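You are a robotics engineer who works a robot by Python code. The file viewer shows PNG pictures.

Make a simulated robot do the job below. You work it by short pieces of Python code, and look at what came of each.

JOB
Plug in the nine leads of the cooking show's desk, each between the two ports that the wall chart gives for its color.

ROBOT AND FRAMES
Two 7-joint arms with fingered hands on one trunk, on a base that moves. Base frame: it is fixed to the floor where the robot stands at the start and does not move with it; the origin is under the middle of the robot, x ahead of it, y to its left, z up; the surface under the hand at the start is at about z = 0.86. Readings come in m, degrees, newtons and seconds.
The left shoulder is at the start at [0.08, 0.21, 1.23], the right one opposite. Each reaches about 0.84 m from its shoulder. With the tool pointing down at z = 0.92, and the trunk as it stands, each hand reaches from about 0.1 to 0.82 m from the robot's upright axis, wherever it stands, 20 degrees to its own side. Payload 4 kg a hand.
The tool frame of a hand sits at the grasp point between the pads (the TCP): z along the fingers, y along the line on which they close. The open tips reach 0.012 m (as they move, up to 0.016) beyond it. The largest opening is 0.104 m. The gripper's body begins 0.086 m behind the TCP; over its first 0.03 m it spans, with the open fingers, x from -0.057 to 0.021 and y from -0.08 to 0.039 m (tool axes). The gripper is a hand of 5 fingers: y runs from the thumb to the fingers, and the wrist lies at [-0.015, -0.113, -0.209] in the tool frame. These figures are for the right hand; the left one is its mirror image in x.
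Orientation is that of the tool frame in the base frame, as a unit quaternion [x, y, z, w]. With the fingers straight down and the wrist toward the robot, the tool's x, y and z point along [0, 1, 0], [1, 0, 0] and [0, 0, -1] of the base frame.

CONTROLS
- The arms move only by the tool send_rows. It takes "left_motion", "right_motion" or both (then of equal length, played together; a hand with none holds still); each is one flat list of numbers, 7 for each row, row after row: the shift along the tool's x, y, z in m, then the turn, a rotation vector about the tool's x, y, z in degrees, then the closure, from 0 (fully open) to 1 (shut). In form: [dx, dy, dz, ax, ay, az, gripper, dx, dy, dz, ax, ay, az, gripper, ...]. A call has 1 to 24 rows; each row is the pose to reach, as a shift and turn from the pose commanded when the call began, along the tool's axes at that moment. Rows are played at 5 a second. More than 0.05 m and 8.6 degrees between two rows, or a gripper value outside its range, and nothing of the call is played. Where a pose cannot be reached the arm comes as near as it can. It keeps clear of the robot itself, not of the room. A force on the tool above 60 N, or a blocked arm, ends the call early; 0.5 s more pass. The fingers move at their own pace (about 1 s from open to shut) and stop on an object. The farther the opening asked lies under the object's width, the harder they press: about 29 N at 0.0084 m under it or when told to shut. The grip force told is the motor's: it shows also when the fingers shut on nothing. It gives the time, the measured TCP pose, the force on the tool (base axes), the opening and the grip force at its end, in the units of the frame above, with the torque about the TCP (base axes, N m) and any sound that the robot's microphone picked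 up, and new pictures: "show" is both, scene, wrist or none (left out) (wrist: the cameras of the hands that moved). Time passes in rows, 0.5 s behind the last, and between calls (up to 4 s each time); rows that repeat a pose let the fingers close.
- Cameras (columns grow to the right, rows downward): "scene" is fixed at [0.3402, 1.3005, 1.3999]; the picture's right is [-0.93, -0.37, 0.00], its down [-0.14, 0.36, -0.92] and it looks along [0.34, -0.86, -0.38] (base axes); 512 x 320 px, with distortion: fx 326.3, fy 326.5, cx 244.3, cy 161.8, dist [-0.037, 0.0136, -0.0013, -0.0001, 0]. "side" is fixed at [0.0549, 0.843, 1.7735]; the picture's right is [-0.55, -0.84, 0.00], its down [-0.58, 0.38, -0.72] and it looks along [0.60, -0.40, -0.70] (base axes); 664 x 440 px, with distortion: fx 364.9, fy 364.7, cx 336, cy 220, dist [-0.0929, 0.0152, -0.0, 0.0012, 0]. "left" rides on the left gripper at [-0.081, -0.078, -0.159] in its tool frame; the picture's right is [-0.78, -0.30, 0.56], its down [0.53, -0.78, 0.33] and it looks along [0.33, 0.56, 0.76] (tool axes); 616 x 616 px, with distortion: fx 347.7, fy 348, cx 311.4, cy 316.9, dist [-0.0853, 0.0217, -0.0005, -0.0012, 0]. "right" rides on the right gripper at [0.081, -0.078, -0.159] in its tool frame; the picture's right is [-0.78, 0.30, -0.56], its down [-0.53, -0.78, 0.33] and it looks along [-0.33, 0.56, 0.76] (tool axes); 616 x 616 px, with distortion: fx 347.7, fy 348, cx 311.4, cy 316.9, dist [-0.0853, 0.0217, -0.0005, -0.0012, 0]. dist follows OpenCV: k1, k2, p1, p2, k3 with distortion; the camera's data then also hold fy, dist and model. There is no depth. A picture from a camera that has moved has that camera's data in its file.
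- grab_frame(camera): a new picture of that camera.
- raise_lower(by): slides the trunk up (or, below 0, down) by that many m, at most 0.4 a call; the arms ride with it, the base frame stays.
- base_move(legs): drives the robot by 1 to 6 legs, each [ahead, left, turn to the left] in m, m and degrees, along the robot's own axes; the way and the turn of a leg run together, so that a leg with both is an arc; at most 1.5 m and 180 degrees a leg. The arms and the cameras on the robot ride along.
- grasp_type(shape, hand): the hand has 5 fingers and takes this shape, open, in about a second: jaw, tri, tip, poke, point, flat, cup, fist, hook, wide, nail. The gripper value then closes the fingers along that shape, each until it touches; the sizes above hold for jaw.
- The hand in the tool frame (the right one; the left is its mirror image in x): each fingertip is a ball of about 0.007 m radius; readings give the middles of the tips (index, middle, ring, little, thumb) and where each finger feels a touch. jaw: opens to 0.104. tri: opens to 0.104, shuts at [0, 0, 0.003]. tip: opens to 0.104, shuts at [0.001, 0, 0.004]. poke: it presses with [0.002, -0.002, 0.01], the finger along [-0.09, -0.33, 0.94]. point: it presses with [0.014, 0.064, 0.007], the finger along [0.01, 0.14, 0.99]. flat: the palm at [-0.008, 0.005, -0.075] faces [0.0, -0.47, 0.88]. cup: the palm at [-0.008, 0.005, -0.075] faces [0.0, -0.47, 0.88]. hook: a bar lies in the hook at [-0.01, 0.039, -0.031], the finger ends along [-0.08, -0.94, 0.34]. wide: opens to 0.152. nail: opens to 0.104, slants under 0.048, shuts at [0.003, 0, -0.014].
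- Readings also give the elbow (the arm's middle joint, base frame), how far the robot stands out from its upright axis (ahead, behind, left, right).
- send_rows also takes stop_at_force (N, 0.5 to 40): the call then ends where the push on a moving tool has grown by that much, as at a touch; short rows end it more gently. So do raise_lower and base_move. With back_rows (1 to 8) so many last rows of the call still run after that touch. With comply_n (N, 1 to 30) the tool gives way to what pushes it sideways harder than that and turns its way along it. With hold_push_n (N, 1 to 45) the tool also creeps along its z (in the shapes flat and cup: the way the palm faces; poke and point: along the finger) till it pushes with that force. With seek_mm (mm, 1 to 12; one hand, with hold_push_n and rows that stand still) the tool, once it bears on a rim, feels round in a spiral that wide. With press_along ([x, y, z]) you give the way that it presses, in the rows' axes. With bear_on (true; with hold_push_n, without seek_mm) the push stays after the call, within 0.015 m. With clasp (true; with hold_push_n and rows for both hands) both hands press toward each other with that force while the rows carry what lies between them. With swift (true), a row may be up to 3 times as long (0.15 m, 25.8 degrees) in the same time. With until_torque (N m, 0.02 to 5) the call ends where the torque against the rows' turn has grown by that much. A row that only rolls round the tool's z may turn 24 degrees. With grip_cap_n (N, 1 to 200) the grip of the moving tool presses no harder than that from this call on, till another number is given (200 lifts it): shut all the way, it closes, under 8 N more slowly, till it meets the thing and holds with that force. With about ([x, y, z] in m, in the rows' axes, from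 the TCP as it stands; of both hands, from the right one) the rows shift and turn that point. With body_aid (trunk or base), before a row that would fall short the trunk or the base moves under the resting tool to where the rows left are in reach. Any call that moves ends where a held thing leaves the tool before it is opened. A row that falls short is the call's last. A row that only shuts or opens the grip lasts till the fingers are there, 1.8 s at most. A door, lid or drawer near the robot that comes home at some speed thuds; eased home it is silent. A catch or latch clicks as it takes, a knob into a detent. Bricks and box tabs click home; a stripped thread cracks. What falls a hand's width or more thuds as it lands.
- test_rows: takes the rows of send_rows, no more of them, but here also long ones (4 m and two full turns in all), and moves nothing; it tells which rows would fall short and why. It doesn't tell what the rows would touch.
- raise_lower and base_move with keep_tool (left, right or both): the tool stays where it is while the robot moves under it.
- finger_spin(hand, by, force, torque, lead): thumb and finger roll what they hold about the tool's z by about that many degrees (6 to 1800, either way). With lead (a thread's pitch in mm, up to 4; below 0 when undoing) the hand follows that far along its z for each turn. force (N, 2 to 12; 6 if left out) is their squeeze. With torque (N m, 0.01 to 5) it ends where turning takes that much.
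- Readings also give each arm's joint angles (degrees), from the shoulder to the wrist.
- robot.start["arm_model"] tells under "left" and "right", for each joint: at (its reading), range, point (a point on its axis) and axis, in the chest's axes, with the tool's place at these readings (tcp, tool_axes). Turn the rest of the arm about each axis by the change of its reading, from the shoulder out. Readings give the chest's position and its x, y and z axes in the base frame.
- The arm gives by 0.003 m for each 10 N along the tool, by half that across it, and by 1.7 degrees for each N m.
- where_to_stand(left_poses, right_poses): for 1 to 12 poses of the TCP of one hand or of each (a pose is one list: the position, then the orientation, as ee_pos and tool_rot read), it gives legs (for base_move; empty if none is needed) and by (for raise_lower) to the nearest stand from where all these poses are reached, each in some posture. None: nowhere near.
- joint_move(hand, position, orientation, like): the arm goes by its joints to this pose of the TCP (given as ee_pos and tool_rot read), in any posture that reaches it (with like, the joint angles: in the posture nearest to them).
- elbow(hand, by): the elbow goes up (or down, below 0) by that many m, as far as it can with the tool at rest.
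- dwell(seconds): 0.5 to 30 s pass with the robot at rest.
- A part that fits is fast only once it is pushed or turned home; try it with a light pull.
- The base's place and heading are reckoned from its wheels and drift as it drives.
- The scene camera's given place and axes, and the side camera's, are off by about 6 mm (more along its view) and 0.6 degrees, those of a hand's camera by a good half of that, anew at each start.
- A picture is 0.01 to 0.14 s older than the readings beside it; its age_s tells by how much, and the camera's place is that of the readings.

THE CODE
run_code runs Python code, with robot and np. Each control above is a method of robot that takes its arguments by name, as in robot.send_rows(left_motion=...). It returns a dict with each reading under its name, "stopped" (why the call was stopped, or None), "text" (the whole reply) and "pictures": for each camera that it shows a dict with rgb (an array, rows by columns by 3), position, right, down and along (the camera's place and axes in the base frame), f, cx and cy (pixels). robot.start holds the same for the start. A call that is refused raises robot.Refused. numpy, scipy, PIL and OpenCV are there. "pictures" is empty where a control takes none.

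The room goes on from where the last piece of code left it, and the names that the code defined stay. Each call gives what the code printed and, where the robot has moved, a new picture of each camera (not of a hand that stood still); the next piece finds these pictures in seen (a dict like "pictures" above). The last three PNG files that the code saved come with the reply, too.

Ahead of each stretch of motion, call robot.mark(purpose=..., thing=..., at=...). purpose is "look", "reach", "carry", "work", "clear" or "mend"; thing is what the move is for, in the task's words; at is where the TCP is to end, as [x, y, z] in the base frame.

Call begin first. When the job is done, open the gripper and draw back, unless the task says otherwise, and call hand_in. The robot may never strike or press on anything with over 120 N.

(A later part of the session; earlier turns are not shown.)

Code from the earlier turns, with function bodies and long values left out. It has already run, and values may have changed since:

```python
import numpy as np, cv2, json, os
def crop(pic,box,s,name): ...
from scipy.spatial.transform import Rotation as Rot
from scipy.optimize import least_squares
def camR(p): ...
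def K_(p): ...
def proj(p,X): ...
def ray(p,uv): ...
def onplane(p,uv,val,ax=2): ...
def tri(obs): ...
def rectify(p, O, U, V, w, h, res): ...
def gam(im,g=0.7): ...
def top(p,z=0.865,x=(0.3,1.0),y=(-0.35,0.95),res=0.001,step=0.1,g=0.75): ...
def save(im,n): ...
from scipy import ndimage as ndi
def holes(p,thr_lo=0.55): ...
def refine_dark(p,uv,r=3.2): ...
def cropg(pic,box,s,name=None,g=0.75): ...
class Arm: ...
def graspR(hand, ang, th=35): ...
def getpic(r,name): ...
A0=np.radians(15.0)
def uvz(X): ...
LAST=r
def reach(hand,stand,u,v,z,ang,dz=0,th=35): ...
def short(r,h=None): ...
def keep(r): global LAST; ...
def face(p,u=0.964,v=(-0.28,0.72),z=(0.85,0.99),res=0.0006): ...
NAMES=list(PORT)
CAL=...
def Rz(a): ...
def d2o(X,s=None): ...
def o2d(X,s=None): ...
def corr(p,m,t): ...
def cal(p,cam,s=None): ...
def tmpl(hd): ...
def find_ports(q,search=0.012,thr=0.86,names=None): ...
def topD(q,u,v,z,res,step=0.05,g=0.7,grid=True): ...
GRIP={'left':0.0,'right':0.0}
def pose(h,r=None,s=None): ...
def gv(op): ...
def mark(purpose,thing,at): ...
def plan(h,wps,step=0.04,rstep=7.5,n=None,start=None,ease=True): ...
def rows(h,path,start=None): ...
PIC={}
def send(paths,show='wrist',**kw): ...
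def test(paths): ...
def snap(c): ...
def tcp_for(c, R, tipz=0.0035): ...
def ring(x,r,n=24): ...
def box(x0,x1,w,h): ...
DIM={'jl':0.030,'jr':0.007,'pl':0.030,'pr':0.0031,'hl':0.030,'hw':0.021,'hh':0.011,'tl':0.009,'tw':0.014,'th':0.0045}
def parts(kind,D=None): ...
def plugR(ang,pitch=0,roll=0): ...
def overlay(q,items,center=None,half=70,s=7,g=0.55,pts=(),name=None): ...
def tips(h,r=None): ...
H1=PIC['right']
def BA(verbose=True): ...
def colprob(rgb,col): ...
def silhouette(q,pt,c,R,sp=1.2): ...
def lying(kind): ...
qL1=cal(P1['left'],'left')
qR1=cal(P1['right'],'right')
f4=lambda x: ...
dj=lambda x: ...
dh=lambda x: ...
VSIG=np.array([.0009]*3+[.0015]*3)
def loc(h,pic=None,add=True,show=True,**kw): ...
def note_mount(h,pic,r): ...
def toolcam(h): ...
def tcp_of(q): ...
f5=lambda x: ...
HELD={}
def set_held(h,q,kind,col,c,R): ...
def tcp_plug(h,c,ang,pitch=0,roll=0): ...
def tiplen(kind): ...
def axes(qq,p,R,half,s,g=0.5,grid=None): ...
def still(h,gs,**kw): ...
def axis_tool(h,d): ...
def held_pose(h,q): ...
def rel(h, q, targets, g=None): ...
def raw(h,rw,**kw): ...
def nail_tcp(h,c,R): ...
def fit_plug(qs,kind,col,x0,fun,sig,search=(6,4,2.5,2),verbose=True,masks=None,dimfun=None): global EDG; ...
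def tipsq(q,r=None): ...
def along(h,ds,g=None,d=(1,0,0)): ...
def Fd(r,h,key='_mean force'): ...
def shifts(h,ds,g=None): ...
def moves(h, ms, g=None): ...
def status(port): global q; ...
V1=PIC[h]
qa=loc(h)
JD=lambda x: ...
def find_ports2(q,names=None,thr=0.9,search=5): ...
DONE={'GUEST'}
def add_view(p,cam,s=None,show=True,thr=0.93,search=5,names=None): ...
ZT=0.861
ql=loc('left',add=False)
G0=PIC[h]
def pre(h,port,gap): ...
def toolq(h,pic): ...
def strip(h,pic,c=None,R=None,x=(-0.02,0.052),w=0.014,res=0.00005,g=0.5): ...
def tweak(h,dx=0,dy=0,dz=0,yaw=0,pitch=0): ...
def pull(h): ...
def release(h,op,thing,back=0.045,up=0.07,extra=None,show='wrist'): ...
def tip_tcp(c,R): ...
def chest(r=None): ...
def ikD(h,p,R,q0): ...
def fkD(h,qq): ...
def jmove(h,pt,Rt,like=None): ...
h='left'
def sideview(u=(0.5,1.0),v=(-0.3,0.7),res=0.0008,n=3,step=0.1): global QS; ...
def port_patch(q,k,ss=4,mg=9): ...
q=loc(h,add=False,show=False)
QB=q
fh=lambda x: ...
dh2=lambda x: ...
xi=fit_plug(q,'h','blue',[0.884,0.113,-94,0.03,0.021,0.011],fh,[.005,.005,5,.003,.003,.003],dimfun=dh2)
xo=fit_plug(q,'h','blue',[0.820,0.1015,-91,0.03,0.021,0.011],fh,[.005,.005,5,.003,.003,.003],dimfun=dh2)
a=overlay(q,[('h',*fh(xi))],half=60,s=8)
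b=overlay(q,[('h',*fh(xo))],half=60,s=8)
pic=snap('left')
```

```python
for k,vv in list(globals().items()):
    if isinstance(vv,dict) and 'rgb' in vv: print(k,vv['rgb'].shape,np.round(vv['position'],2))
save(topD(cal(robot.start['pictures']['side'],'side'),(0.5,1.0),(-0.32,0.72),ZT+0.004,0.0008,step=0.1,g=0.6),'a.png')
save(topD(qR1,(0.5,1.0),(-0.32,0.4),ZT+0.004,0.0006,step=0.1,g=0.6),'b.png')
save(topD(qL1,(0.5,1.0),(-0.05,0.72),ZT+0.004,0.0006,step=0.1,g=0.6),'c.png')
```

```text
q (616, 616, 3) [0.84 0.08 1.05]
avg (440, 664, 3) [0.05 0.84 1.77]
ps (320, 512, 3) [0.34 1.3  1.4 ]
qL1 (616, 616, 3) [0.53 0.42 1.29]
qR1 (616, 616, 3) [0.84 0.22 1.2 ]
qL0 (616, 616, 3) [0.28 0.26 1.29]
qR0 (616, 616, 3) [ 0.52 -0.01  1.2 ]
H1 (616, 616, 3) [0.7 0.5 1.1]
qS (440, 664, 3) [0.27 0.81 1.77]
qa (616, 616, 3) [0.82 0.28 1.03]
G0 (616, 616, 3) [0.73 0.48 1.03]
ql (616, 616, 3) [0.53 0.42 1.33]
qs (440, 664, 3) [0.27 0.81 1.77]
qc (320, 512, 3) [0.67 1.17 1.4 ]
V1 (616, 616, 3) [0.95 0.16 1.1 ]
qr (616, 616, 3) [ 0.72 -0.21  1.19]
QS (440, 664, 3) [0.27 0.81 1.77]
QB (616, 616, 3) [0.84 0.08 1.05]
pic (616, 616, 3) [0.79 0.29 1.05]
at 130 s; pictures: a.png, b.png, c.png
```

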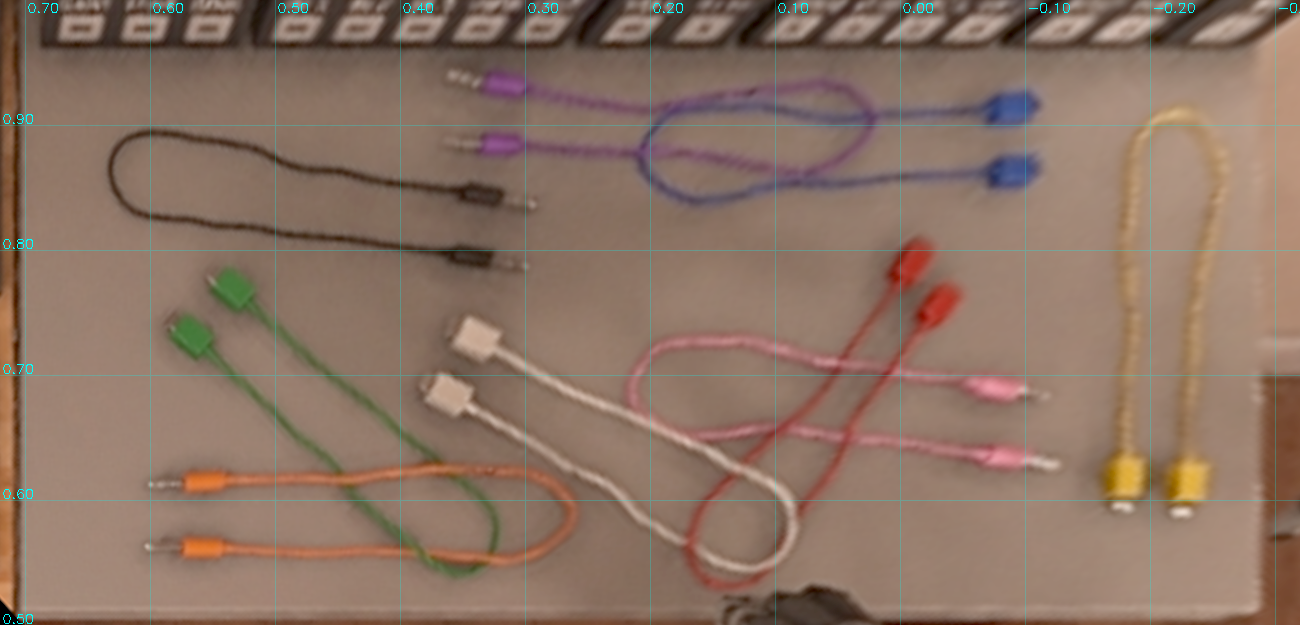

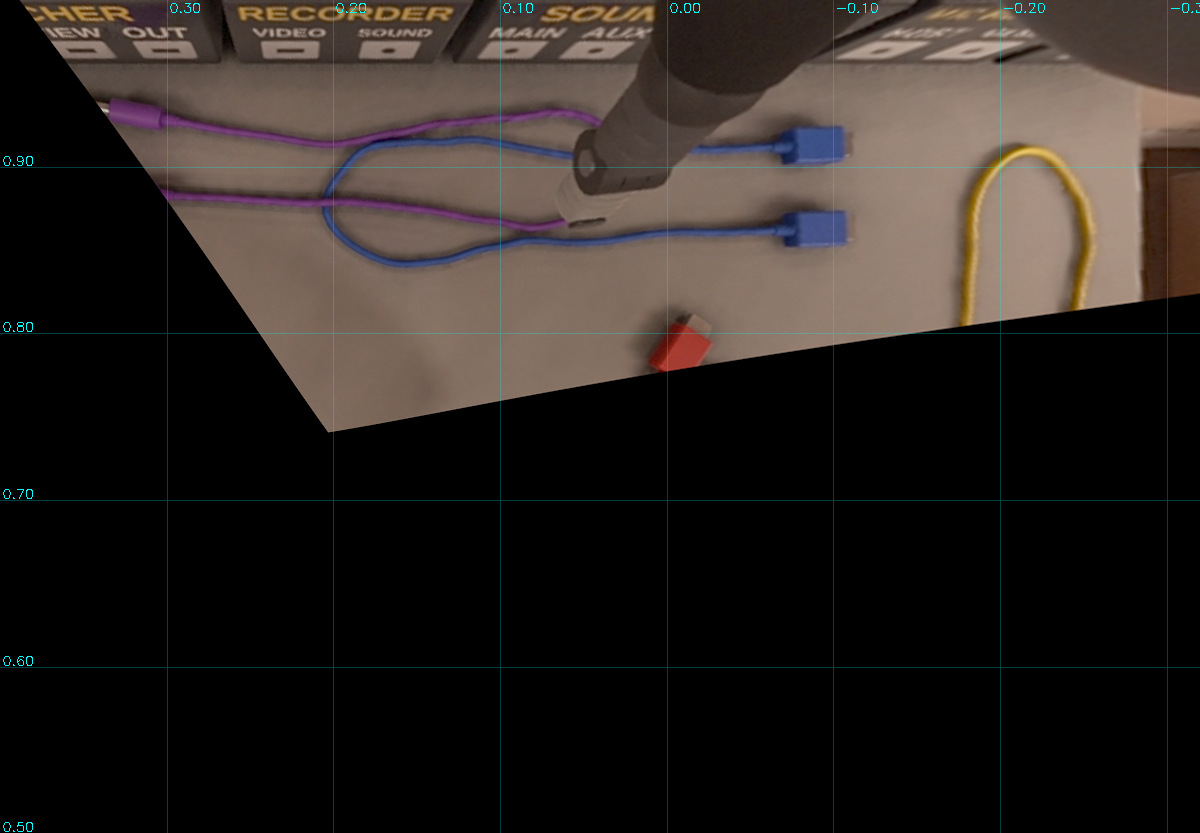

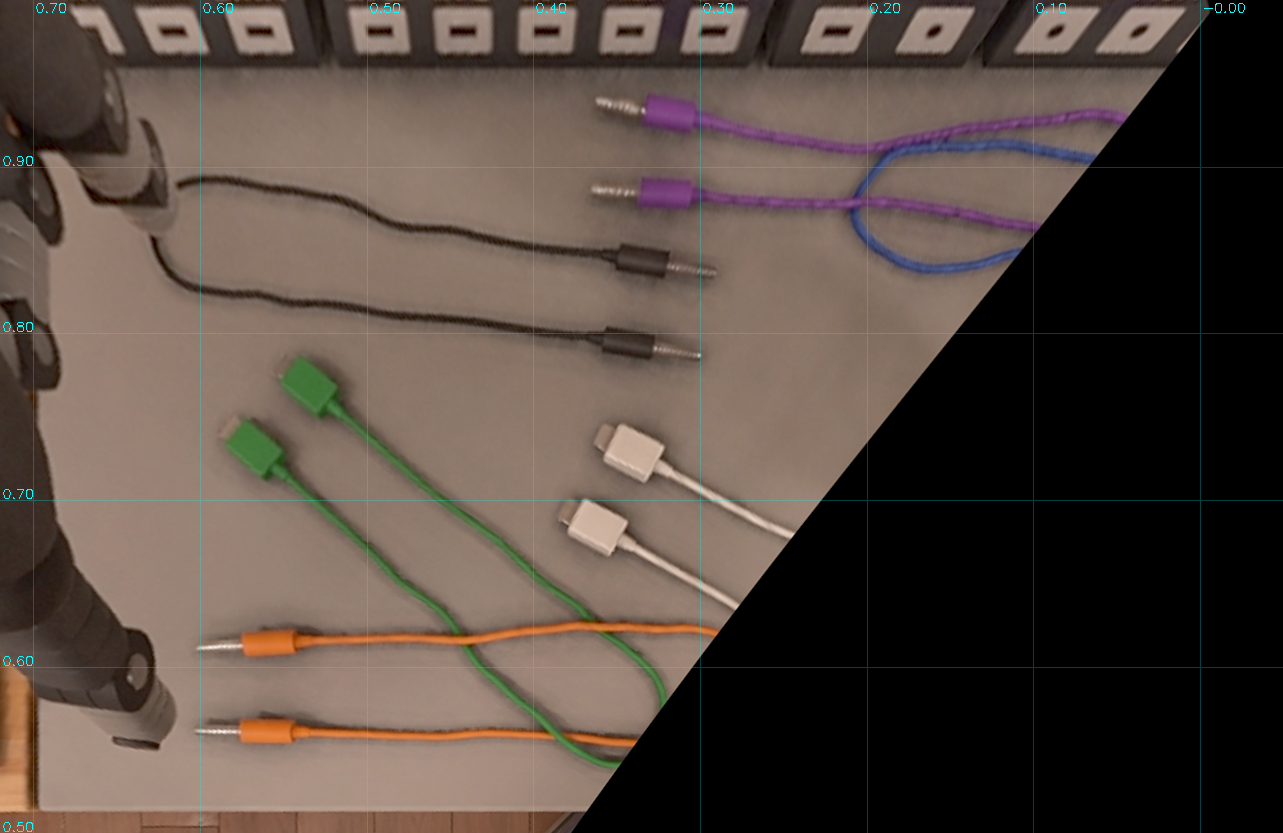

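```python
h='left'
c=np.array([xi[0],xi[1],ZT+0.009]); Rg=graspR(h,xi[2],14); tg=tip_tcp(c,Rg)
p,R=pose(h)
pth=plan(h,[(p+[0,0,0.02],R,GRIP[h]),(p+[0.02,-0.015,0.055],graspR(h,-35,20),gv(0.025)),(tg+[0,0,0.045],graspR(h,-85,14),gv(0.032)),(tg+[0,0,0.022],Rg,gv(0.032))])
print(len(pth)); test({h:pth})
```

```text
15
every row is in reach
left fingertips at the last pose, as now bent (base frame): [[0.837, 0.333, 0.891], [0.822, 0.353, 0.938], [0.815, 0.369, 0.942], [0.811, 0.382, 0.946], [0.82, 0.33, 0.892]]
at 130 s; pictures: scene, side
```

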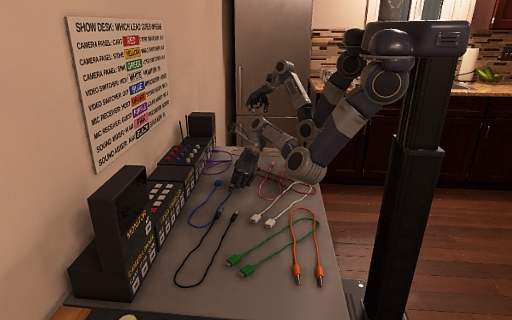

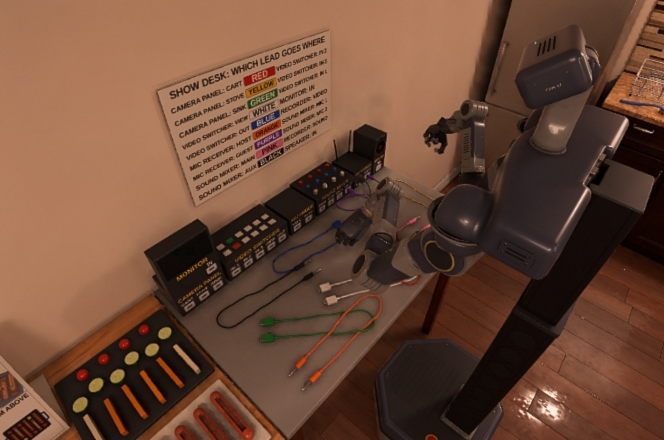

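```python
mark('reach','blue lead, first plug',tg)
r=send({h:pth}); note_mount(h,PIC[h],r)
q=loc(h)
x=fit_plug(q,'h','blue',xi[:3],lying('h'),[0.004,0.004,4])
c,Rp=lying('h')(x)
overlay(q,[('h',c,Rp)],half=90,s=5,pts=tipsq(q),name='a.png')
print(tcp_of(q)[0],pose(h)[0],r['left_fingertips'])
save(gam(PIC[h]['rgb'],0.6),'b.png')
```

```text
left t 133.5 pos [0.8282, 0.3345, 0.8958] F [0.2, 0.0, 0.5] M [-0.03, 0.02, 0.02] open 0.0314 grip 0.0 q [25.4, 41.3, -70.2, 83.3, 22.3, -61.8, 49.0] elb [0.4515, 0.5399, 1.0393]
  stopped: None {"left joints allow a turn about the tool's z of": [120.0, -120.0]}
   D [0.8834 0.1136 0.8958] err mm [-0.4  0.4  0.2] deg [-0.2  0.1 -0.3] rows 15
left 1 MAIN(0.2,-0.8|0.95) AUX(0.3,-0.9|0.99) MIC1(0.5,-1.3|0.98) HOST(0.6,-1.0|0.98)
   view shift mm [-0.1  0.6 -0.5] deg [-0.    0.03 -0.01]
blue fit [  0.8825   0.113  -93.0373] n 94 inl 69 med px 0.34
crop origin 242 311 scale 5
[0.8831 0.1132 0.8953] [0.8834 0.1136 0.8958] [[0.0003, 0.0232, 0.0031], [0.0086, -0.0027, -0.0471], [0.0255, -0.0074, -0.0543], [0.0371, -0.0074, -0.0627], [-0.0001, -0.0239, 0.0035]]
at 133 s; pictures: scene, left, side, a.png, b.png
```

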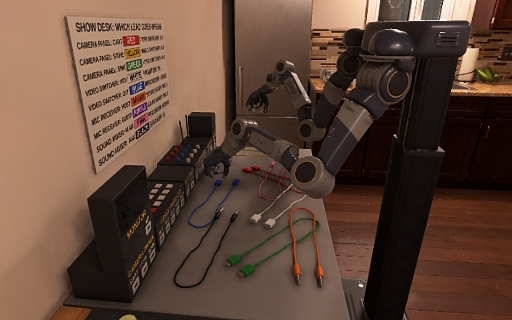

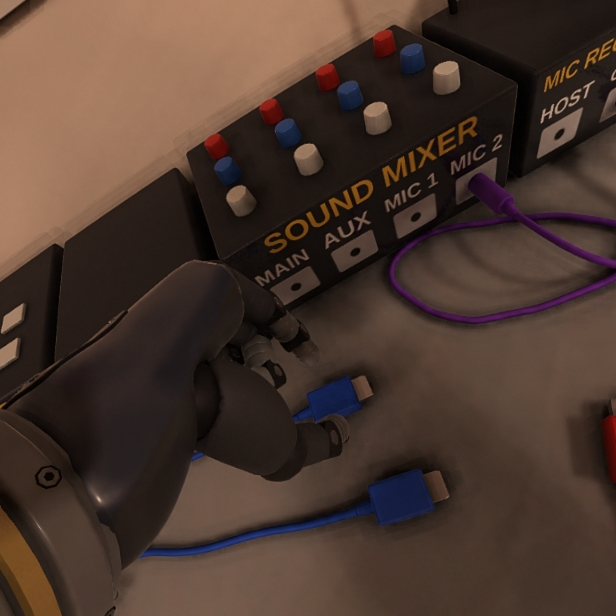

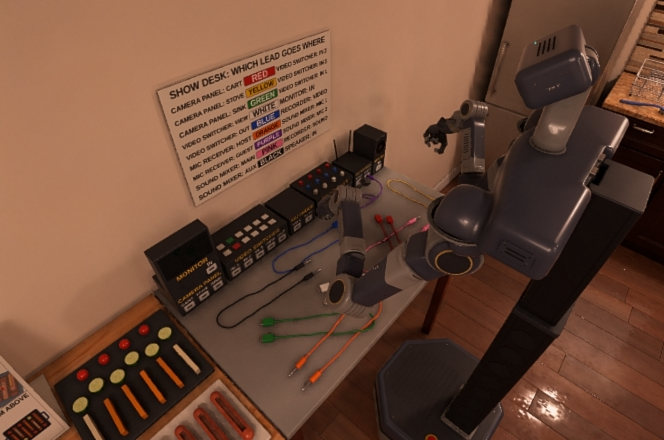

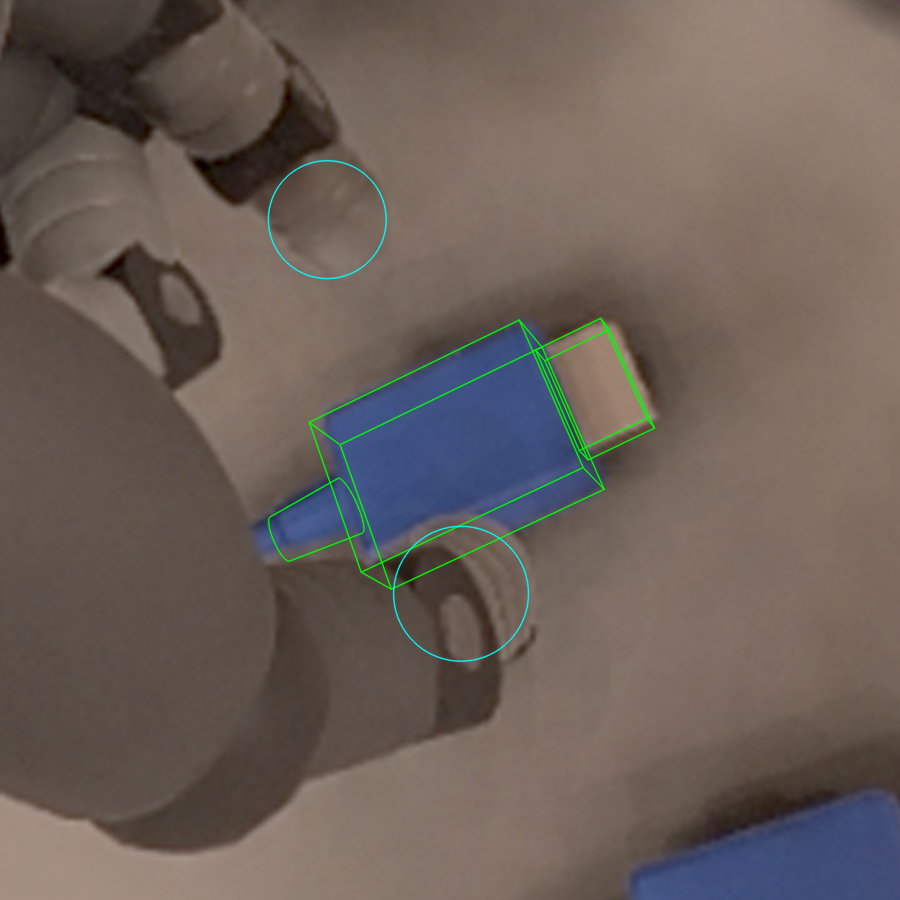

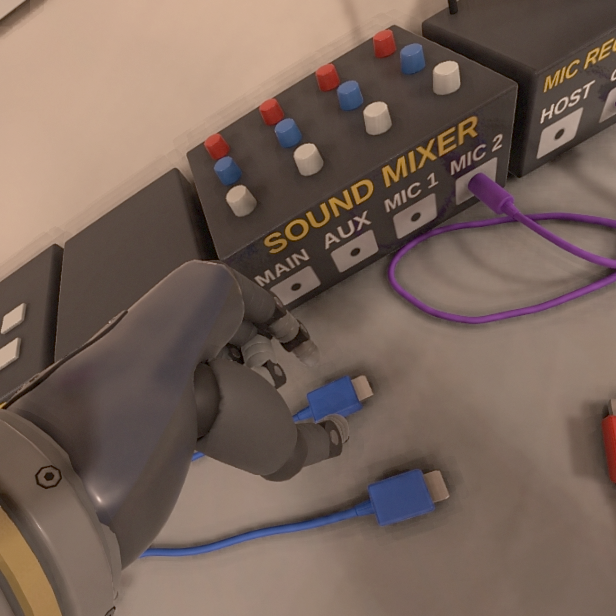

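```python
DIM['hl']=0.0285
c=np.array([0.8827,0.1128,ZT+0.009]); Rg=graspR(h,-93.7,14); tg=tip_tcp(c,Rg)
g=GRIP[h]
r=raw(h,rel(h,q,[(tg+[0,0,0.012],Rg),(tg+[0,0,0.004],Rg),(tg+[0,0,0.002],Rg)]))
r=still(h,[g,g,g,1,1,1],hold_push_n=7,press_along=axis_tool(h,[0,0,-1]),grip_cap_n=20)
print(r['left_touch'])
q=loc(h)
x=fit_plug(q,'h','blue',[0.8827,0.1128,-93.7],lying('h'),[0.004,0.004,4])
c,Rp=lying('h')(x)
overlay(q,[('h',c,Rp)],half=70,s=6,pts=tipsq(q),name='a.png')
set_held(h,q,'h','blue',c,Rp)
```

```text
left t 134.3 pos [0.8285, 0.3346, 0.8737] F [-0.3, 0.6, -0.4] M [0.02, 0.0, -0.02] open 0.0314 grip 0.0 q [25.1, 39.3, -70.5, 81.0, 19.9, -59.3, 49.8] elb [0.4481, 0.5344, 1.0354]
  stopped: None {"left joints allow a turn about the tool's z of": [120.0, -120.0]}
   D [0.8837 0.1136 0.8737] F desk [-0.1  0.7 -0.4]
left t 136.8 pos [0.8277, 0.336, 0.8721] F [0.3, 0.9, 5.1] M [-0.02, 0.11, -0.01] open 0.0145 grip 20.0 q [25.1, 39.0, -70.4, 80.4, 19.8, -58.6, 49.6] elb [0.4505, 0.5333, 1.0349]
  stopped: None {'left_mean force': [-1.28, 0.1, 5.7], 'left_touch': [[-0.0007, 0.0092, 0.0037], None, None, None, [0.0004, -0.0134, 0.0049]], 'right_mean force': [0.0, -0.04, 0.02], "left joints allow a turn about the tool's z of": [120.0, -120.0]}
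   D [0.8833 0.1152 0.8721] tips [-0.0012, 0.0131, 0.0045] [-0.0007, -0.0168, 0.0036]
[[-0.0007, 0.0092, 0.0037], None, None, None, [0.0004, -0.0134, 0.0049]]
left 1 MAIN(-1.5,-0.6|0.98) AUX(-1.7,-0.5|0.98) MIC1(-2.0,-0.6|0.98)
   view shift mm [-0.9 -0.6 -0.1] deg [-0.01  0.03  0.04]
blue fit [  0.8827   0.1132 -94.6614] n 95 inl 47 med px 0.6
crop origin 252 322 scale 6
in hand: centre [ 0.1 -1.7  5.2] skew yaw,pitch(-up),roll [-1.1  0.1  0.1]
at 137 s; pictures: scene, left, side, a.png
```

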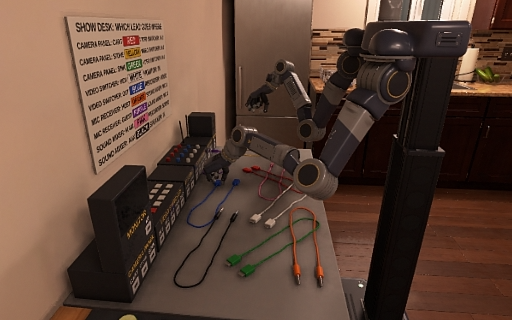

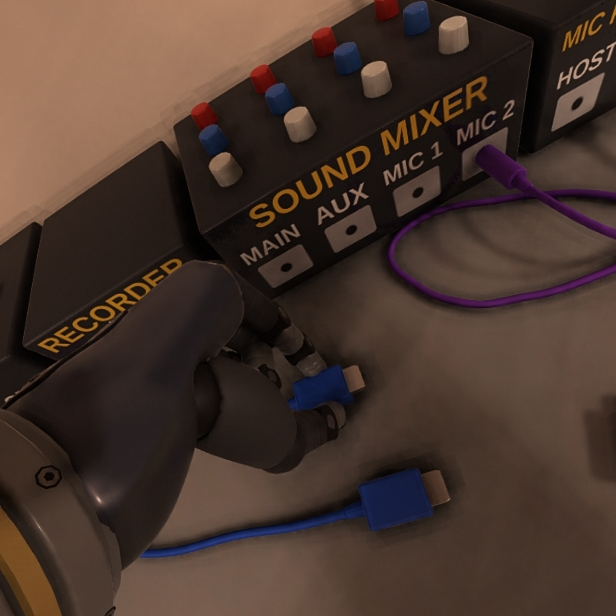

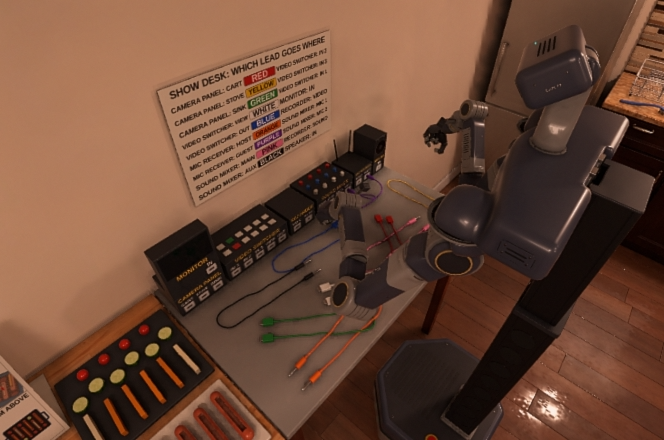

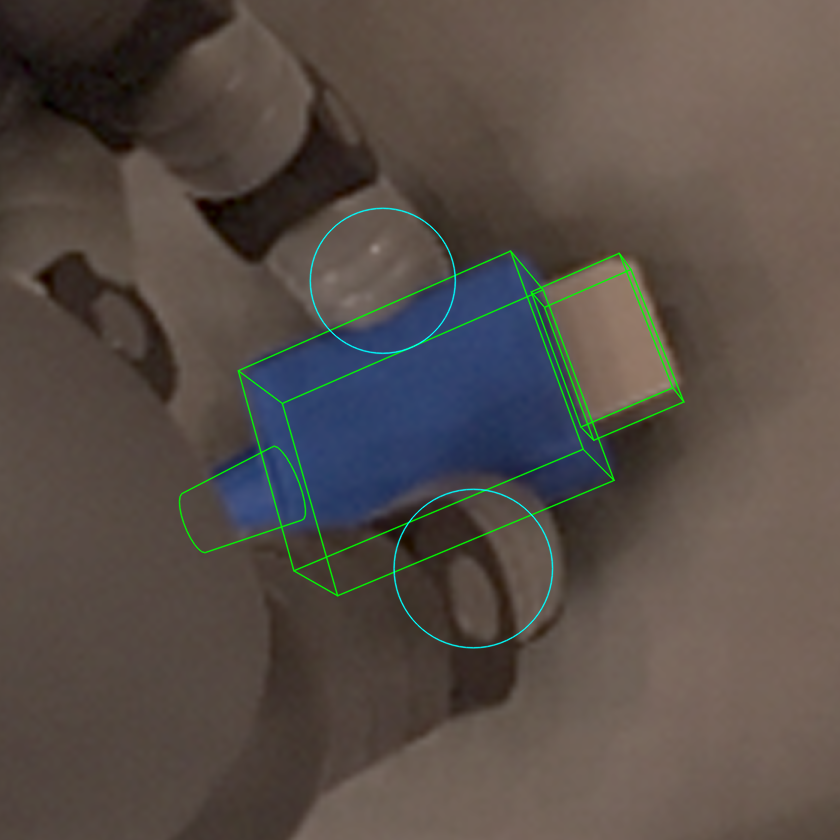

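```python
ZOFF=0.0003
cp=pre(h,'OUT',0.022)
c0,_=held_pose(h,q)
W=[(c0+[0,0,0.02],-94),(c0+[-0.01,0.02,0.06],-75),(np.array([0.865,0.22,0.945]),-32),(cp+[-0.025,-0.008,0.02],-3),(cp,0)]
pth=plan(h,[tcp_plug(h,c,a)+(1,) for c,a in W])
mark('carry','blue lead, first plug to OUT',pth[-1][0])
r=send({h:pth}); note_mount(h,PIC[h],r)
q=loc(h); c,Rp=held_pose(h,q)
print(r['left_fingertips'],r.get('left_touch'))
overlay(q,[('h',c,Rp)],center=c+[0.02,0,0],half=90,s=5,pts=tipsq(q)+[(CAL['port']['OUT'],0.0005)],name='a.png')
save(sideview(),'b.png')
```

```text
left t 140.3 pos [0.8143, 0.5212, 0.8859] F [1.2, -0.6, 0.5] M [0.02, 0.0, 0.0] open 0.015 grip 9.2 q [8.2, 44.7, -47.3, 61.3, -7.7, -103.4, 122.4] elb [0.5007, 0.491, 1.0472]
  stopped: None {'left_touch': [[-0.0011, 0.0091, 0.0049], None, None, None, [-0.0012, -0.0116, 0.0034]], "left joints allow a turn about the tool's z of": [130.0, -70.0]}
   D [0.9182 0.2976 0.8859] err mm [ 0.6 -1.3 -2.5] deg [0.2 0.1 0. ] rows 15
left 1 
   view shift mm [0. 0. 0.] deg [0. 0. 0.]
[[-0.0012, 0.0131, 0.0045], [0.0085, -0.0011, -0.0592], [0.0255, -0.0049, -0.0657], [0.0362, -0.0052, -0.0704], [-0.0007, -0.0168, 0.0036]] [[-0.0011, 0.0091, 0.0049], None, None, None, [-0.0012, -0.0116, 0.0034]]
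crop origin 264 287 scale 5
at 141 s; pictures: scene, left, side, a.png, b.png
```

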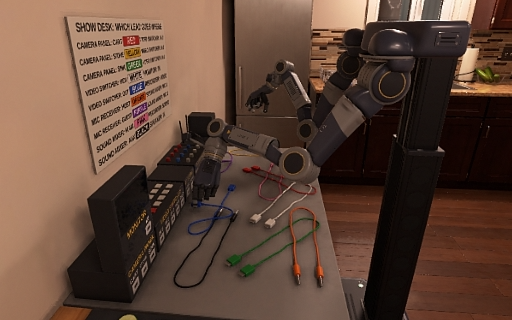

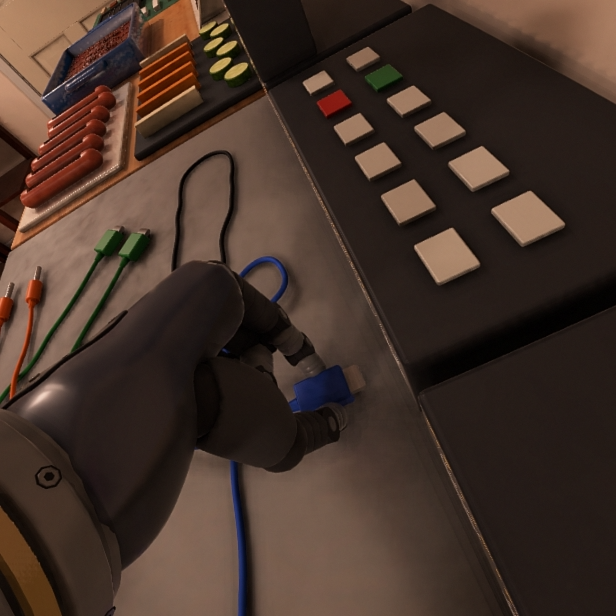

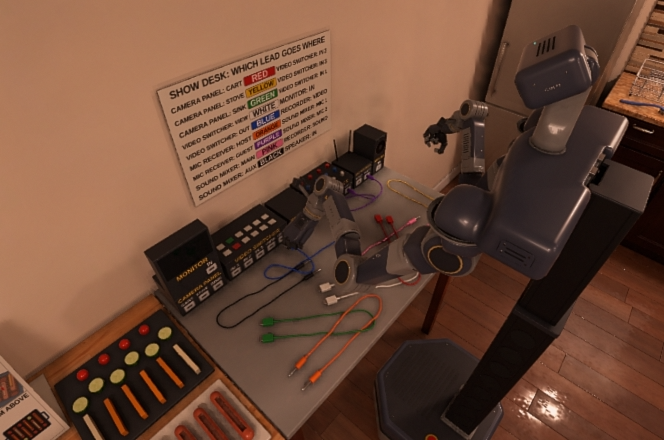

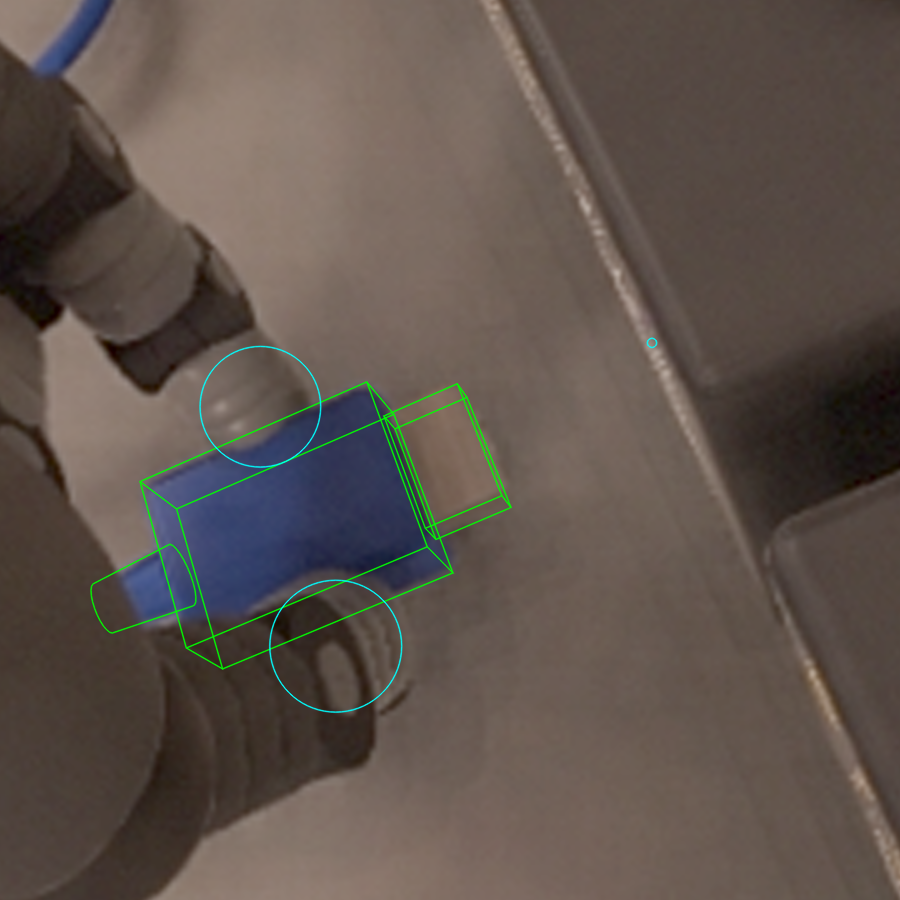

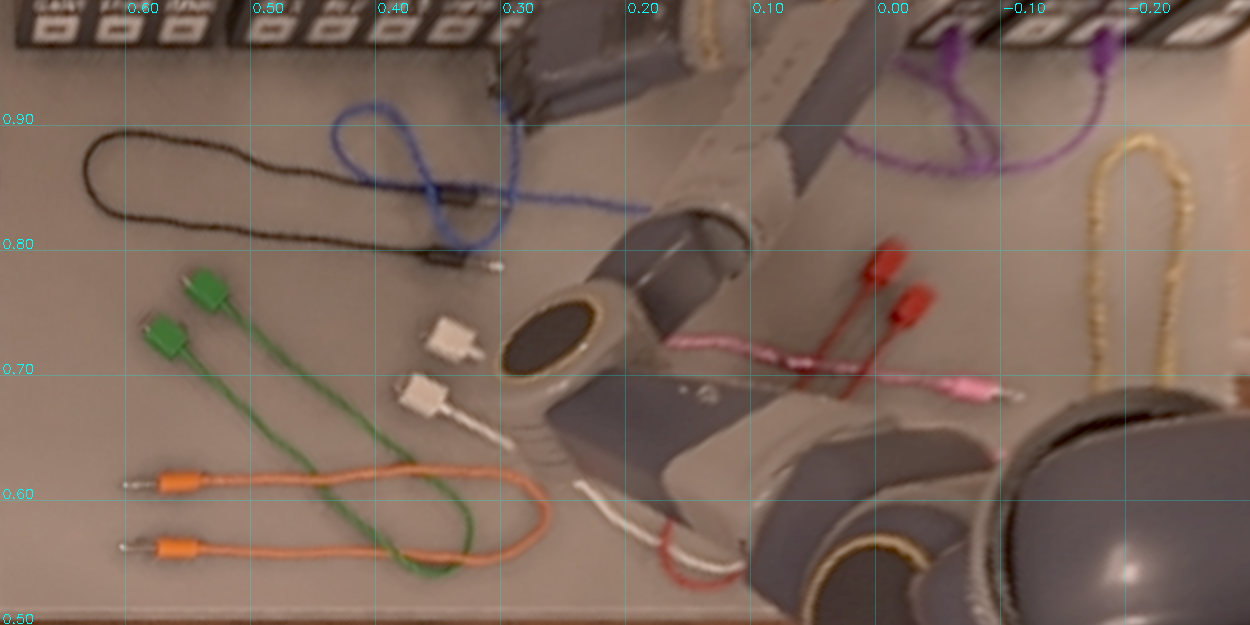

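```python
QN=q; qP=corr(pic,CAL['mount']['left'],CAL['stand'][1]); 
qP=loc('left',pic=pic,add=False)
cands={'qL1':qL1,'H1':H1,'G0':G0,'qa':qa,'QB':QB,'qP':qP,'ql':ql,'V1':V1,'QN':QN}
ims=[]
for k,qq in cands.items():
    im=topD(qq,(0.95,1.10),(0.25,0.54),0.940,0.0007,g=0.6); cv2.putText(im,k,(150,200),0,0.8,(255,255,0),2); ims.append(im)
save(np.vstack([np.hstack(ims[i:i+3]) for i in (0,3,6)]),'a.png')
```

```text
left 1 CART(-0.6,-0.4|0.96) STOVE(-0.6,-0.3|0.98) SINK(-0.6,-0.5|0.99) IN1(-0.6,-0.5|0.99) IN2(-0.6,-0.6|0.99) IN3(-0.5,-0.6|0.99) VIEW(-0.6,-0.7|0.99) OUT(-0.5,-0.7|0.99) VIDEO(-0.4,-0.6|0.99) SOUND(-0.3,-0.7|0.99)
   view shift mm [ 0.2 -0.1 -0.6] deg [0.   0.02 0.04]
at 141 s; pictures: a.png
```

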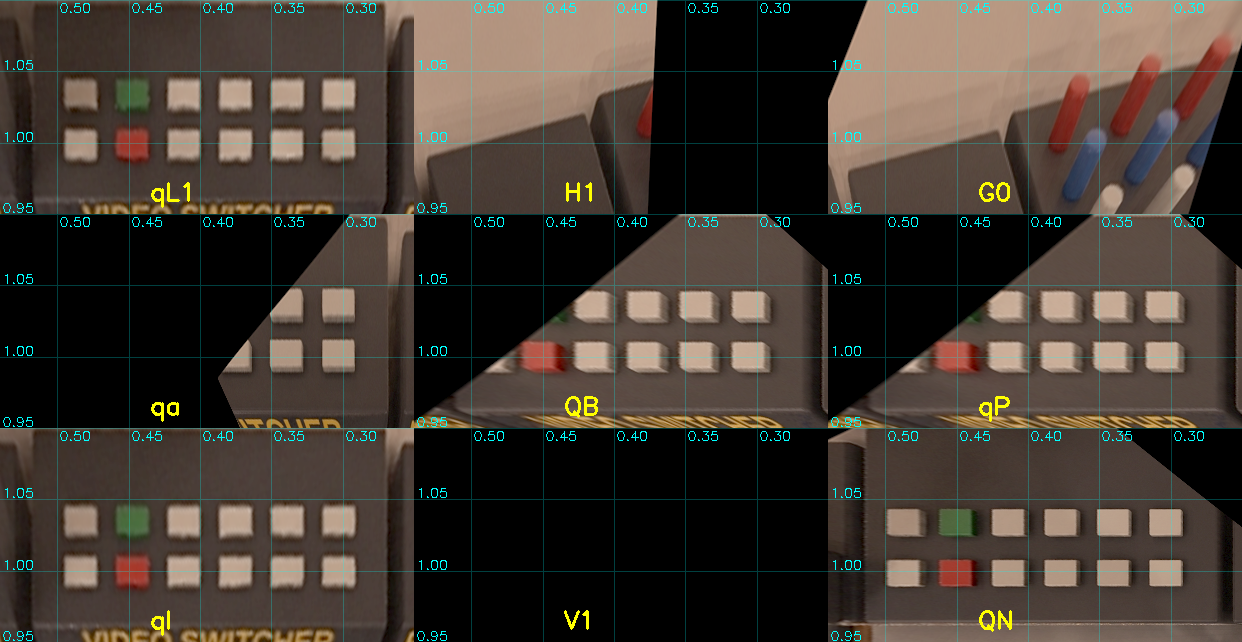

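```python
print(VSIG)
def dq(q,d):
    o=dict(q); Rc=camR(q).T; o['position']=q['position']+Rc@d[:3]; Rc=Rc@Rot.from_rotvec(d[3:]).as_matrix(); o['right'],o['down'],o['along']=Rc[:,0],Rc[:,1],Rc[:,2]; return o
def reloc(q,sig=np.r_[[0.002]*3,[0.003]*3],names=None):
    f=find_ports2(q,names=[k for k in (names or NAMES) if k not in DONE],thr=0.93,search=5); ks=list(f)
    X=np.array([CAL['port'][k] for k in ks]); O=np.array([f[k][0] for k in ks])
    res=lambda d:np.r_[d/sig,((proj(dq(q,d),X)-O)/0.15).ravel()]
    d=least_squares(res,np.zeros(6),x_scale=sig,loss='soft_l1',f_scale=2.5).x
    print(ks,(d[:3]*1e3).round(1),np.degrees(d[3:]).round(2),'rms',np.std(res(d)[6:]*0.15).round(2)); return dq(q,d)
REF=[reloc(x_) for x_ in (qL1,ql,qa,qP)]
```

```text
[0.0009 0.0009 0.0009 0.0015 0.0015 0.0015]
['STOVE', 'SINK', 'IN1', 'IN2', 'IN3', 'VIEW', 'OUT', 'VIDEO', 'SOUND', 'MAIN', 'MON'] [-0.2 -0.4 -0.2] [ 0.03 -0.03  0.  ] rms 0.02
['STOVE', 'SINK', 'IN1', 'IN2', 'IN3', 'VIEW', 'OUT', 'MON'] [ 0.  -0.3 -0. ] [ 0.02 -0.01  0.01] rms 0.02
['VIEW', 'OUT', 'VIDEO', 'MIC1'] [0.  0.1 0. ] [ 0.01 -0.02 -0.01] rms 0.08
['CART', 'STOVE', 'SINK', 'IN1', 'IN2', 'IN3', 'VIEW', 'OUT', 'VIDEO', 'SOUND'] [-0.  0.  0.] [ 0.03 -0.02 -0.01] rms 0.04
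at 141 s; pictures: none, as the robot has not moved
```

```python
def lum(rgb): return ndi.gaussian_filter(rgb.astype(np.float32).mean(-1),0.4)
def edges_of(q,pt,c,R,M,sr):
    S,N=silhouette(q,pt,c,R); uv=proj(q,S@R.T+c)
    ts=np.arange(-sr-2,sr+2.01,0.25); pp=uv[:,None,:]+ts[None,:,None]*N[:,None,:]
    val=ndi.map_coordinates(M,[pp[...,1],pp[...,0]],order=1,mode='nearest')
    gr=-ndi.gaussian_filter1d(val,2.0,axis=1,order=1); gr[:,:8]=0; gr[:,-8:]=0
    j=gr.argmax(1); st=gr.max(1); ok=(st>0.4*np.percentile(st,80))&(j>8)&(j<len(ts)-9)&(uv.min(1)>6)&(uv.max(1)<610)
    jj=np.clip(j,1,len(ts)-2); ar=np.arange(len(j)); a_,b_,c_=gr[ar,jj-1],gr[ar,jj],gr[ar,jj+1]
    tt=ts[jj]+0.25*0.5*(a_-c_)/np.minimum(a_-2*b_+c_,-1e-9)
    return S[ok],N[ok],(uv+tt[:,None]*N)[ok]
KP=np.array([0.9985,0.3035,0.035,0.036,0.019,0.022,0.9415,0.936,0.0])  # u0,v0,du,dv,su,sv,ztop,zbase,yaw
KEYS=[(i,j) for i in (0,1) for j in range(6) if j!=4]
def keyX(kp,ij,Sn):
    o=np.c_[ij[:,0]*kp[2]+Sn[:,0]*kp[4]/2,ij[:,1]*kp[3]+Sn[:,1]*kp[5]/2]
    return np.c_[kp[0]+o[:,0]-kp[8]*o[:,1],kp[1]+o[:,1]+kp[8]*o[:,0],np.where(Sn[:,2]>0,kp[6],kp[7])*0+ (kp[6]+kp[7])/2+Sn[:,2]*(kp[6]-kp[7])/2]
def key_obs(q,kp,sr):
    M=lum(q['rgb']); IJ=[];SS=[];NN=[];EE=[]
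    ext=np.array([kp[4]/2,kp[5]/2,(kp[6]-kp[7])/2]); pt=box(-1,1,2,2)*ext
    for ij in KEYS:
        c=keyX(kp,np.array([ij]),np.zeros((1,3)))[0]
        if (c-q['position'])@q['along']<0.05: continue
        uv=proj(q,pt+c)
        if uv.min()<4 or uv.max()>612: continue
        S,N,E=edges_of(q,pt,c,np.eye(3),M,sr); Sn=S/ext; top=Sn[:,2]>0.99
        IJ+= [ij]*int(top.sum()); SS.append(Sn[top]); NN.append(N[top]); EE.append(E[top])
        # lower edges too
        lo=Sn[:,2]<=0.99
        IJ+= [ij]*int(lo.sum()); SS.append(Sn[lo]); NN.append(N[lo]); EE.append(E[lo])
    if not IJ: return None
    return np.array(IJ),np.vstack(SS),np.vstack(NN),np.vstack(EE)
def key_res(q,kp,o): return ((proj(q,keyX(kp,o[0],o[1]))-o[3])*o[2]).sum(1)
rob=lambda e,k=0.4: np.sign(e)*np.sqrt(np.log1p((e/k)**2))
dN=np.zeros(6); kp=KP.copy()
for sr in (4,3,2,2):
    O=[key_obs(x_,kp,sr) for x_ in REF]; ON=key_obs(dq(QN,dN),kp,sr)
    def res(x):
        return np.r_[np.concatenate([rob(key_res(x_,x[:9],o))*0.5 for x_,o in zip(REF,O) if o is not None]),rob(key_res(dq(QN,x[9:]),x[:9],ON))*0.25,x[9:]/VSIG,(x[:9]-KP)/0.005]
    x=least_squares(res,np.r_[kp,dN],x_scale=0.001).x; kp=x[:9]; dN=x[9:]
print(kp.round(4),(dq(QN,dN)['position']-QN['position'])*1e3,np.degrees(dN[3:]).round(2))
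for x_,o in zip(REF+[dq(QN,dN)],O+[ON]):
    e=key_res(x_,kp,o); t=o[1][:,2]>0.99; print(len(e),'top',np.median(e[t]).round(2),np.median(abs(e[t])).round(2),'low',np.median(e[~t]).round(2),np.median(abs(e[~t])).round(2))
def showkeys(q,s=4):
    ext=np.array([kp[4]/2,kp[5]/2,(kp[6]-kp[7])/2]); 
    allp=np.vstack([proj(q,box(-1,1,2,2)*ext+keyX(kp,np.array([ij]),np.zeros((1,3)))[0]) for ij in [(0,0),(1,0),(0,3),(1,3)]])
    x0,y0=np.clip(allp.min(0)-8,0,600); x1,y1=np.clip(allp.max(0)+8,0,616); s=900/max(x1-x0,y1-y0)
    M=np.array([[s,0,-x0*s],[0,s,-y0*s]]); im=cv2.warpAffine(gam(q['rgb'],0.6),M,(int((x1-x0)*s),int((y1-y0)*s)),flags=cv2.INTER_CUBIC)
    for ij in KEYS:
        uv=proj(q,box(-1,1,2,2)*ext+keyX(kp,np.array([ij]),np.zeros((1,3)))[0])@M[:,:2].T+M[:,2]
        for a in range(8):
            for b in (1,2,4):
                if not a&b: cv2.line(im,tuple((uv[a]*16).astype(int)),tuple((uv[a|b]*16).astype(int)),(0,255,0),1,cv2.LINE_AA,4)
    return im
save(showkeys(dq(QN,dN)),'a.png'); save(showkeys(REF[3]),'b.png'); save(showkeys(REF[2]),'c.png')
```

```text
[0.999  0.303  0.0349 0.0361 0.0183 0.0218 0.9418 0.9418 0.0014] [ 0.6749 -0.1073  0.3221] [-0.06  0.03 -0.02]
368 top -0.04 0.09 low -0.32 0.32
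354 top -0.1 0.12 low -0.29 0.29
305 top -0.09 0.13 low 0.1 0.25
438 top 0.08 0.12 low -0.04 0.1
1077 top 0.1 0.15 low 0.14 0.22
at 141 s; pictures: a.png, b.png, c.png
```

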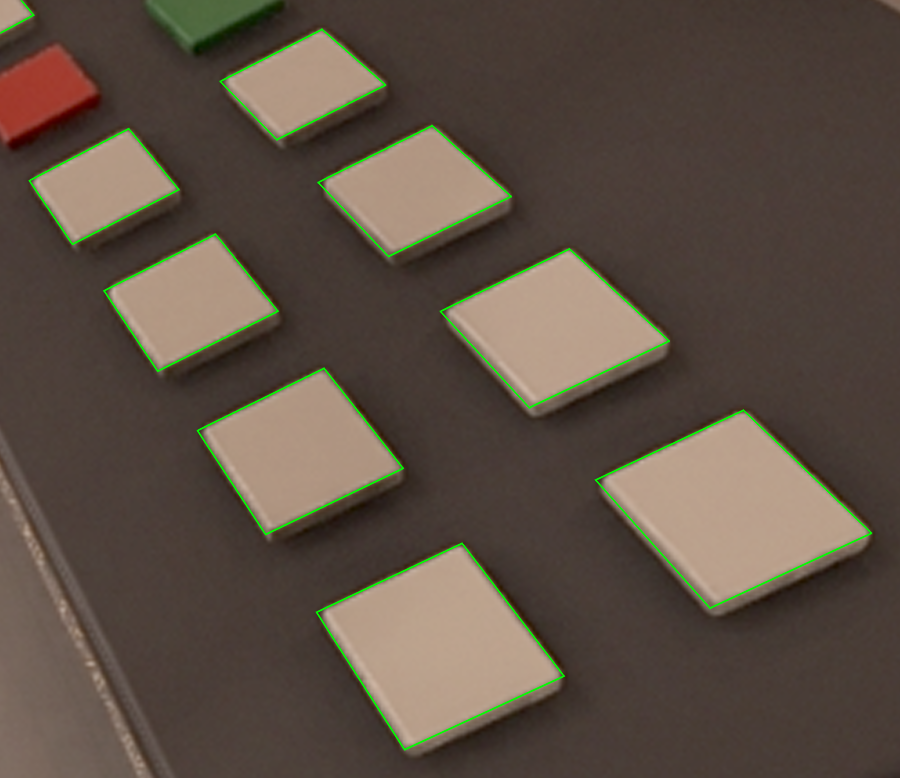

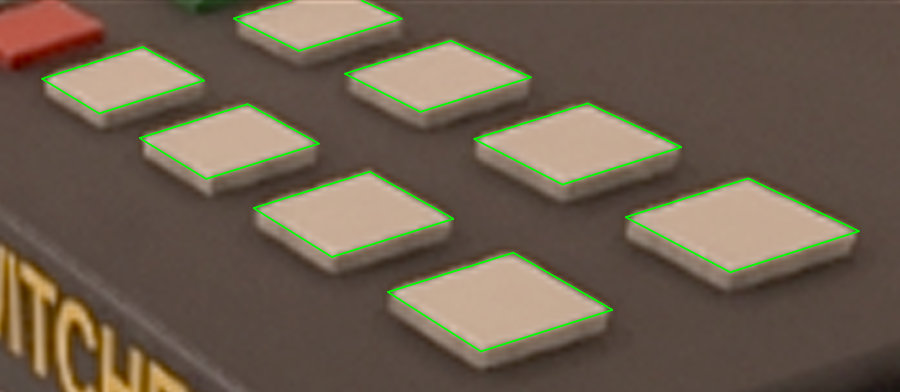

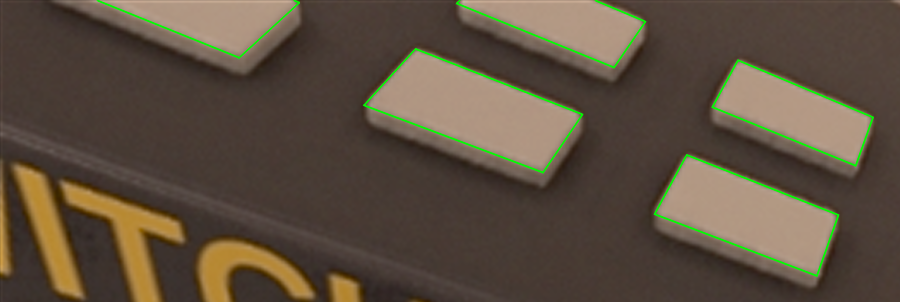

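```python
QN2=dq(QN,dN); QG=EDG[0][0]; H=HELD[h]
def tcrop(h,pic,c=None,R=None,half=48,s=9,draw=True,g=0.5):
    H=HELD[h]; c=H['c'] if c is None else c; R=H['R'] if R is None else R
    import io,contextlib
    with contextlib.redirect_stdout(io.StringIO()):
        return overlay(toolq(h,pic),[(H['kind'],c,R)] if draw else [],center=np.array([(-1 if h=='left' else 1)*0.004,-0.002,0.005]),half=half,s=s,g=g)
save(np.hstack([tcrop(h,QG,draw=False,s=8),tcrop(h,QN,draw=False,s=8)]),'a.png')
save(np.hstack([tcrop(h,QG,s=8),tcrop(h,QN,s=8)]),'b.png')
```

```text
at 141 s; pictures: a.png, b.png
```

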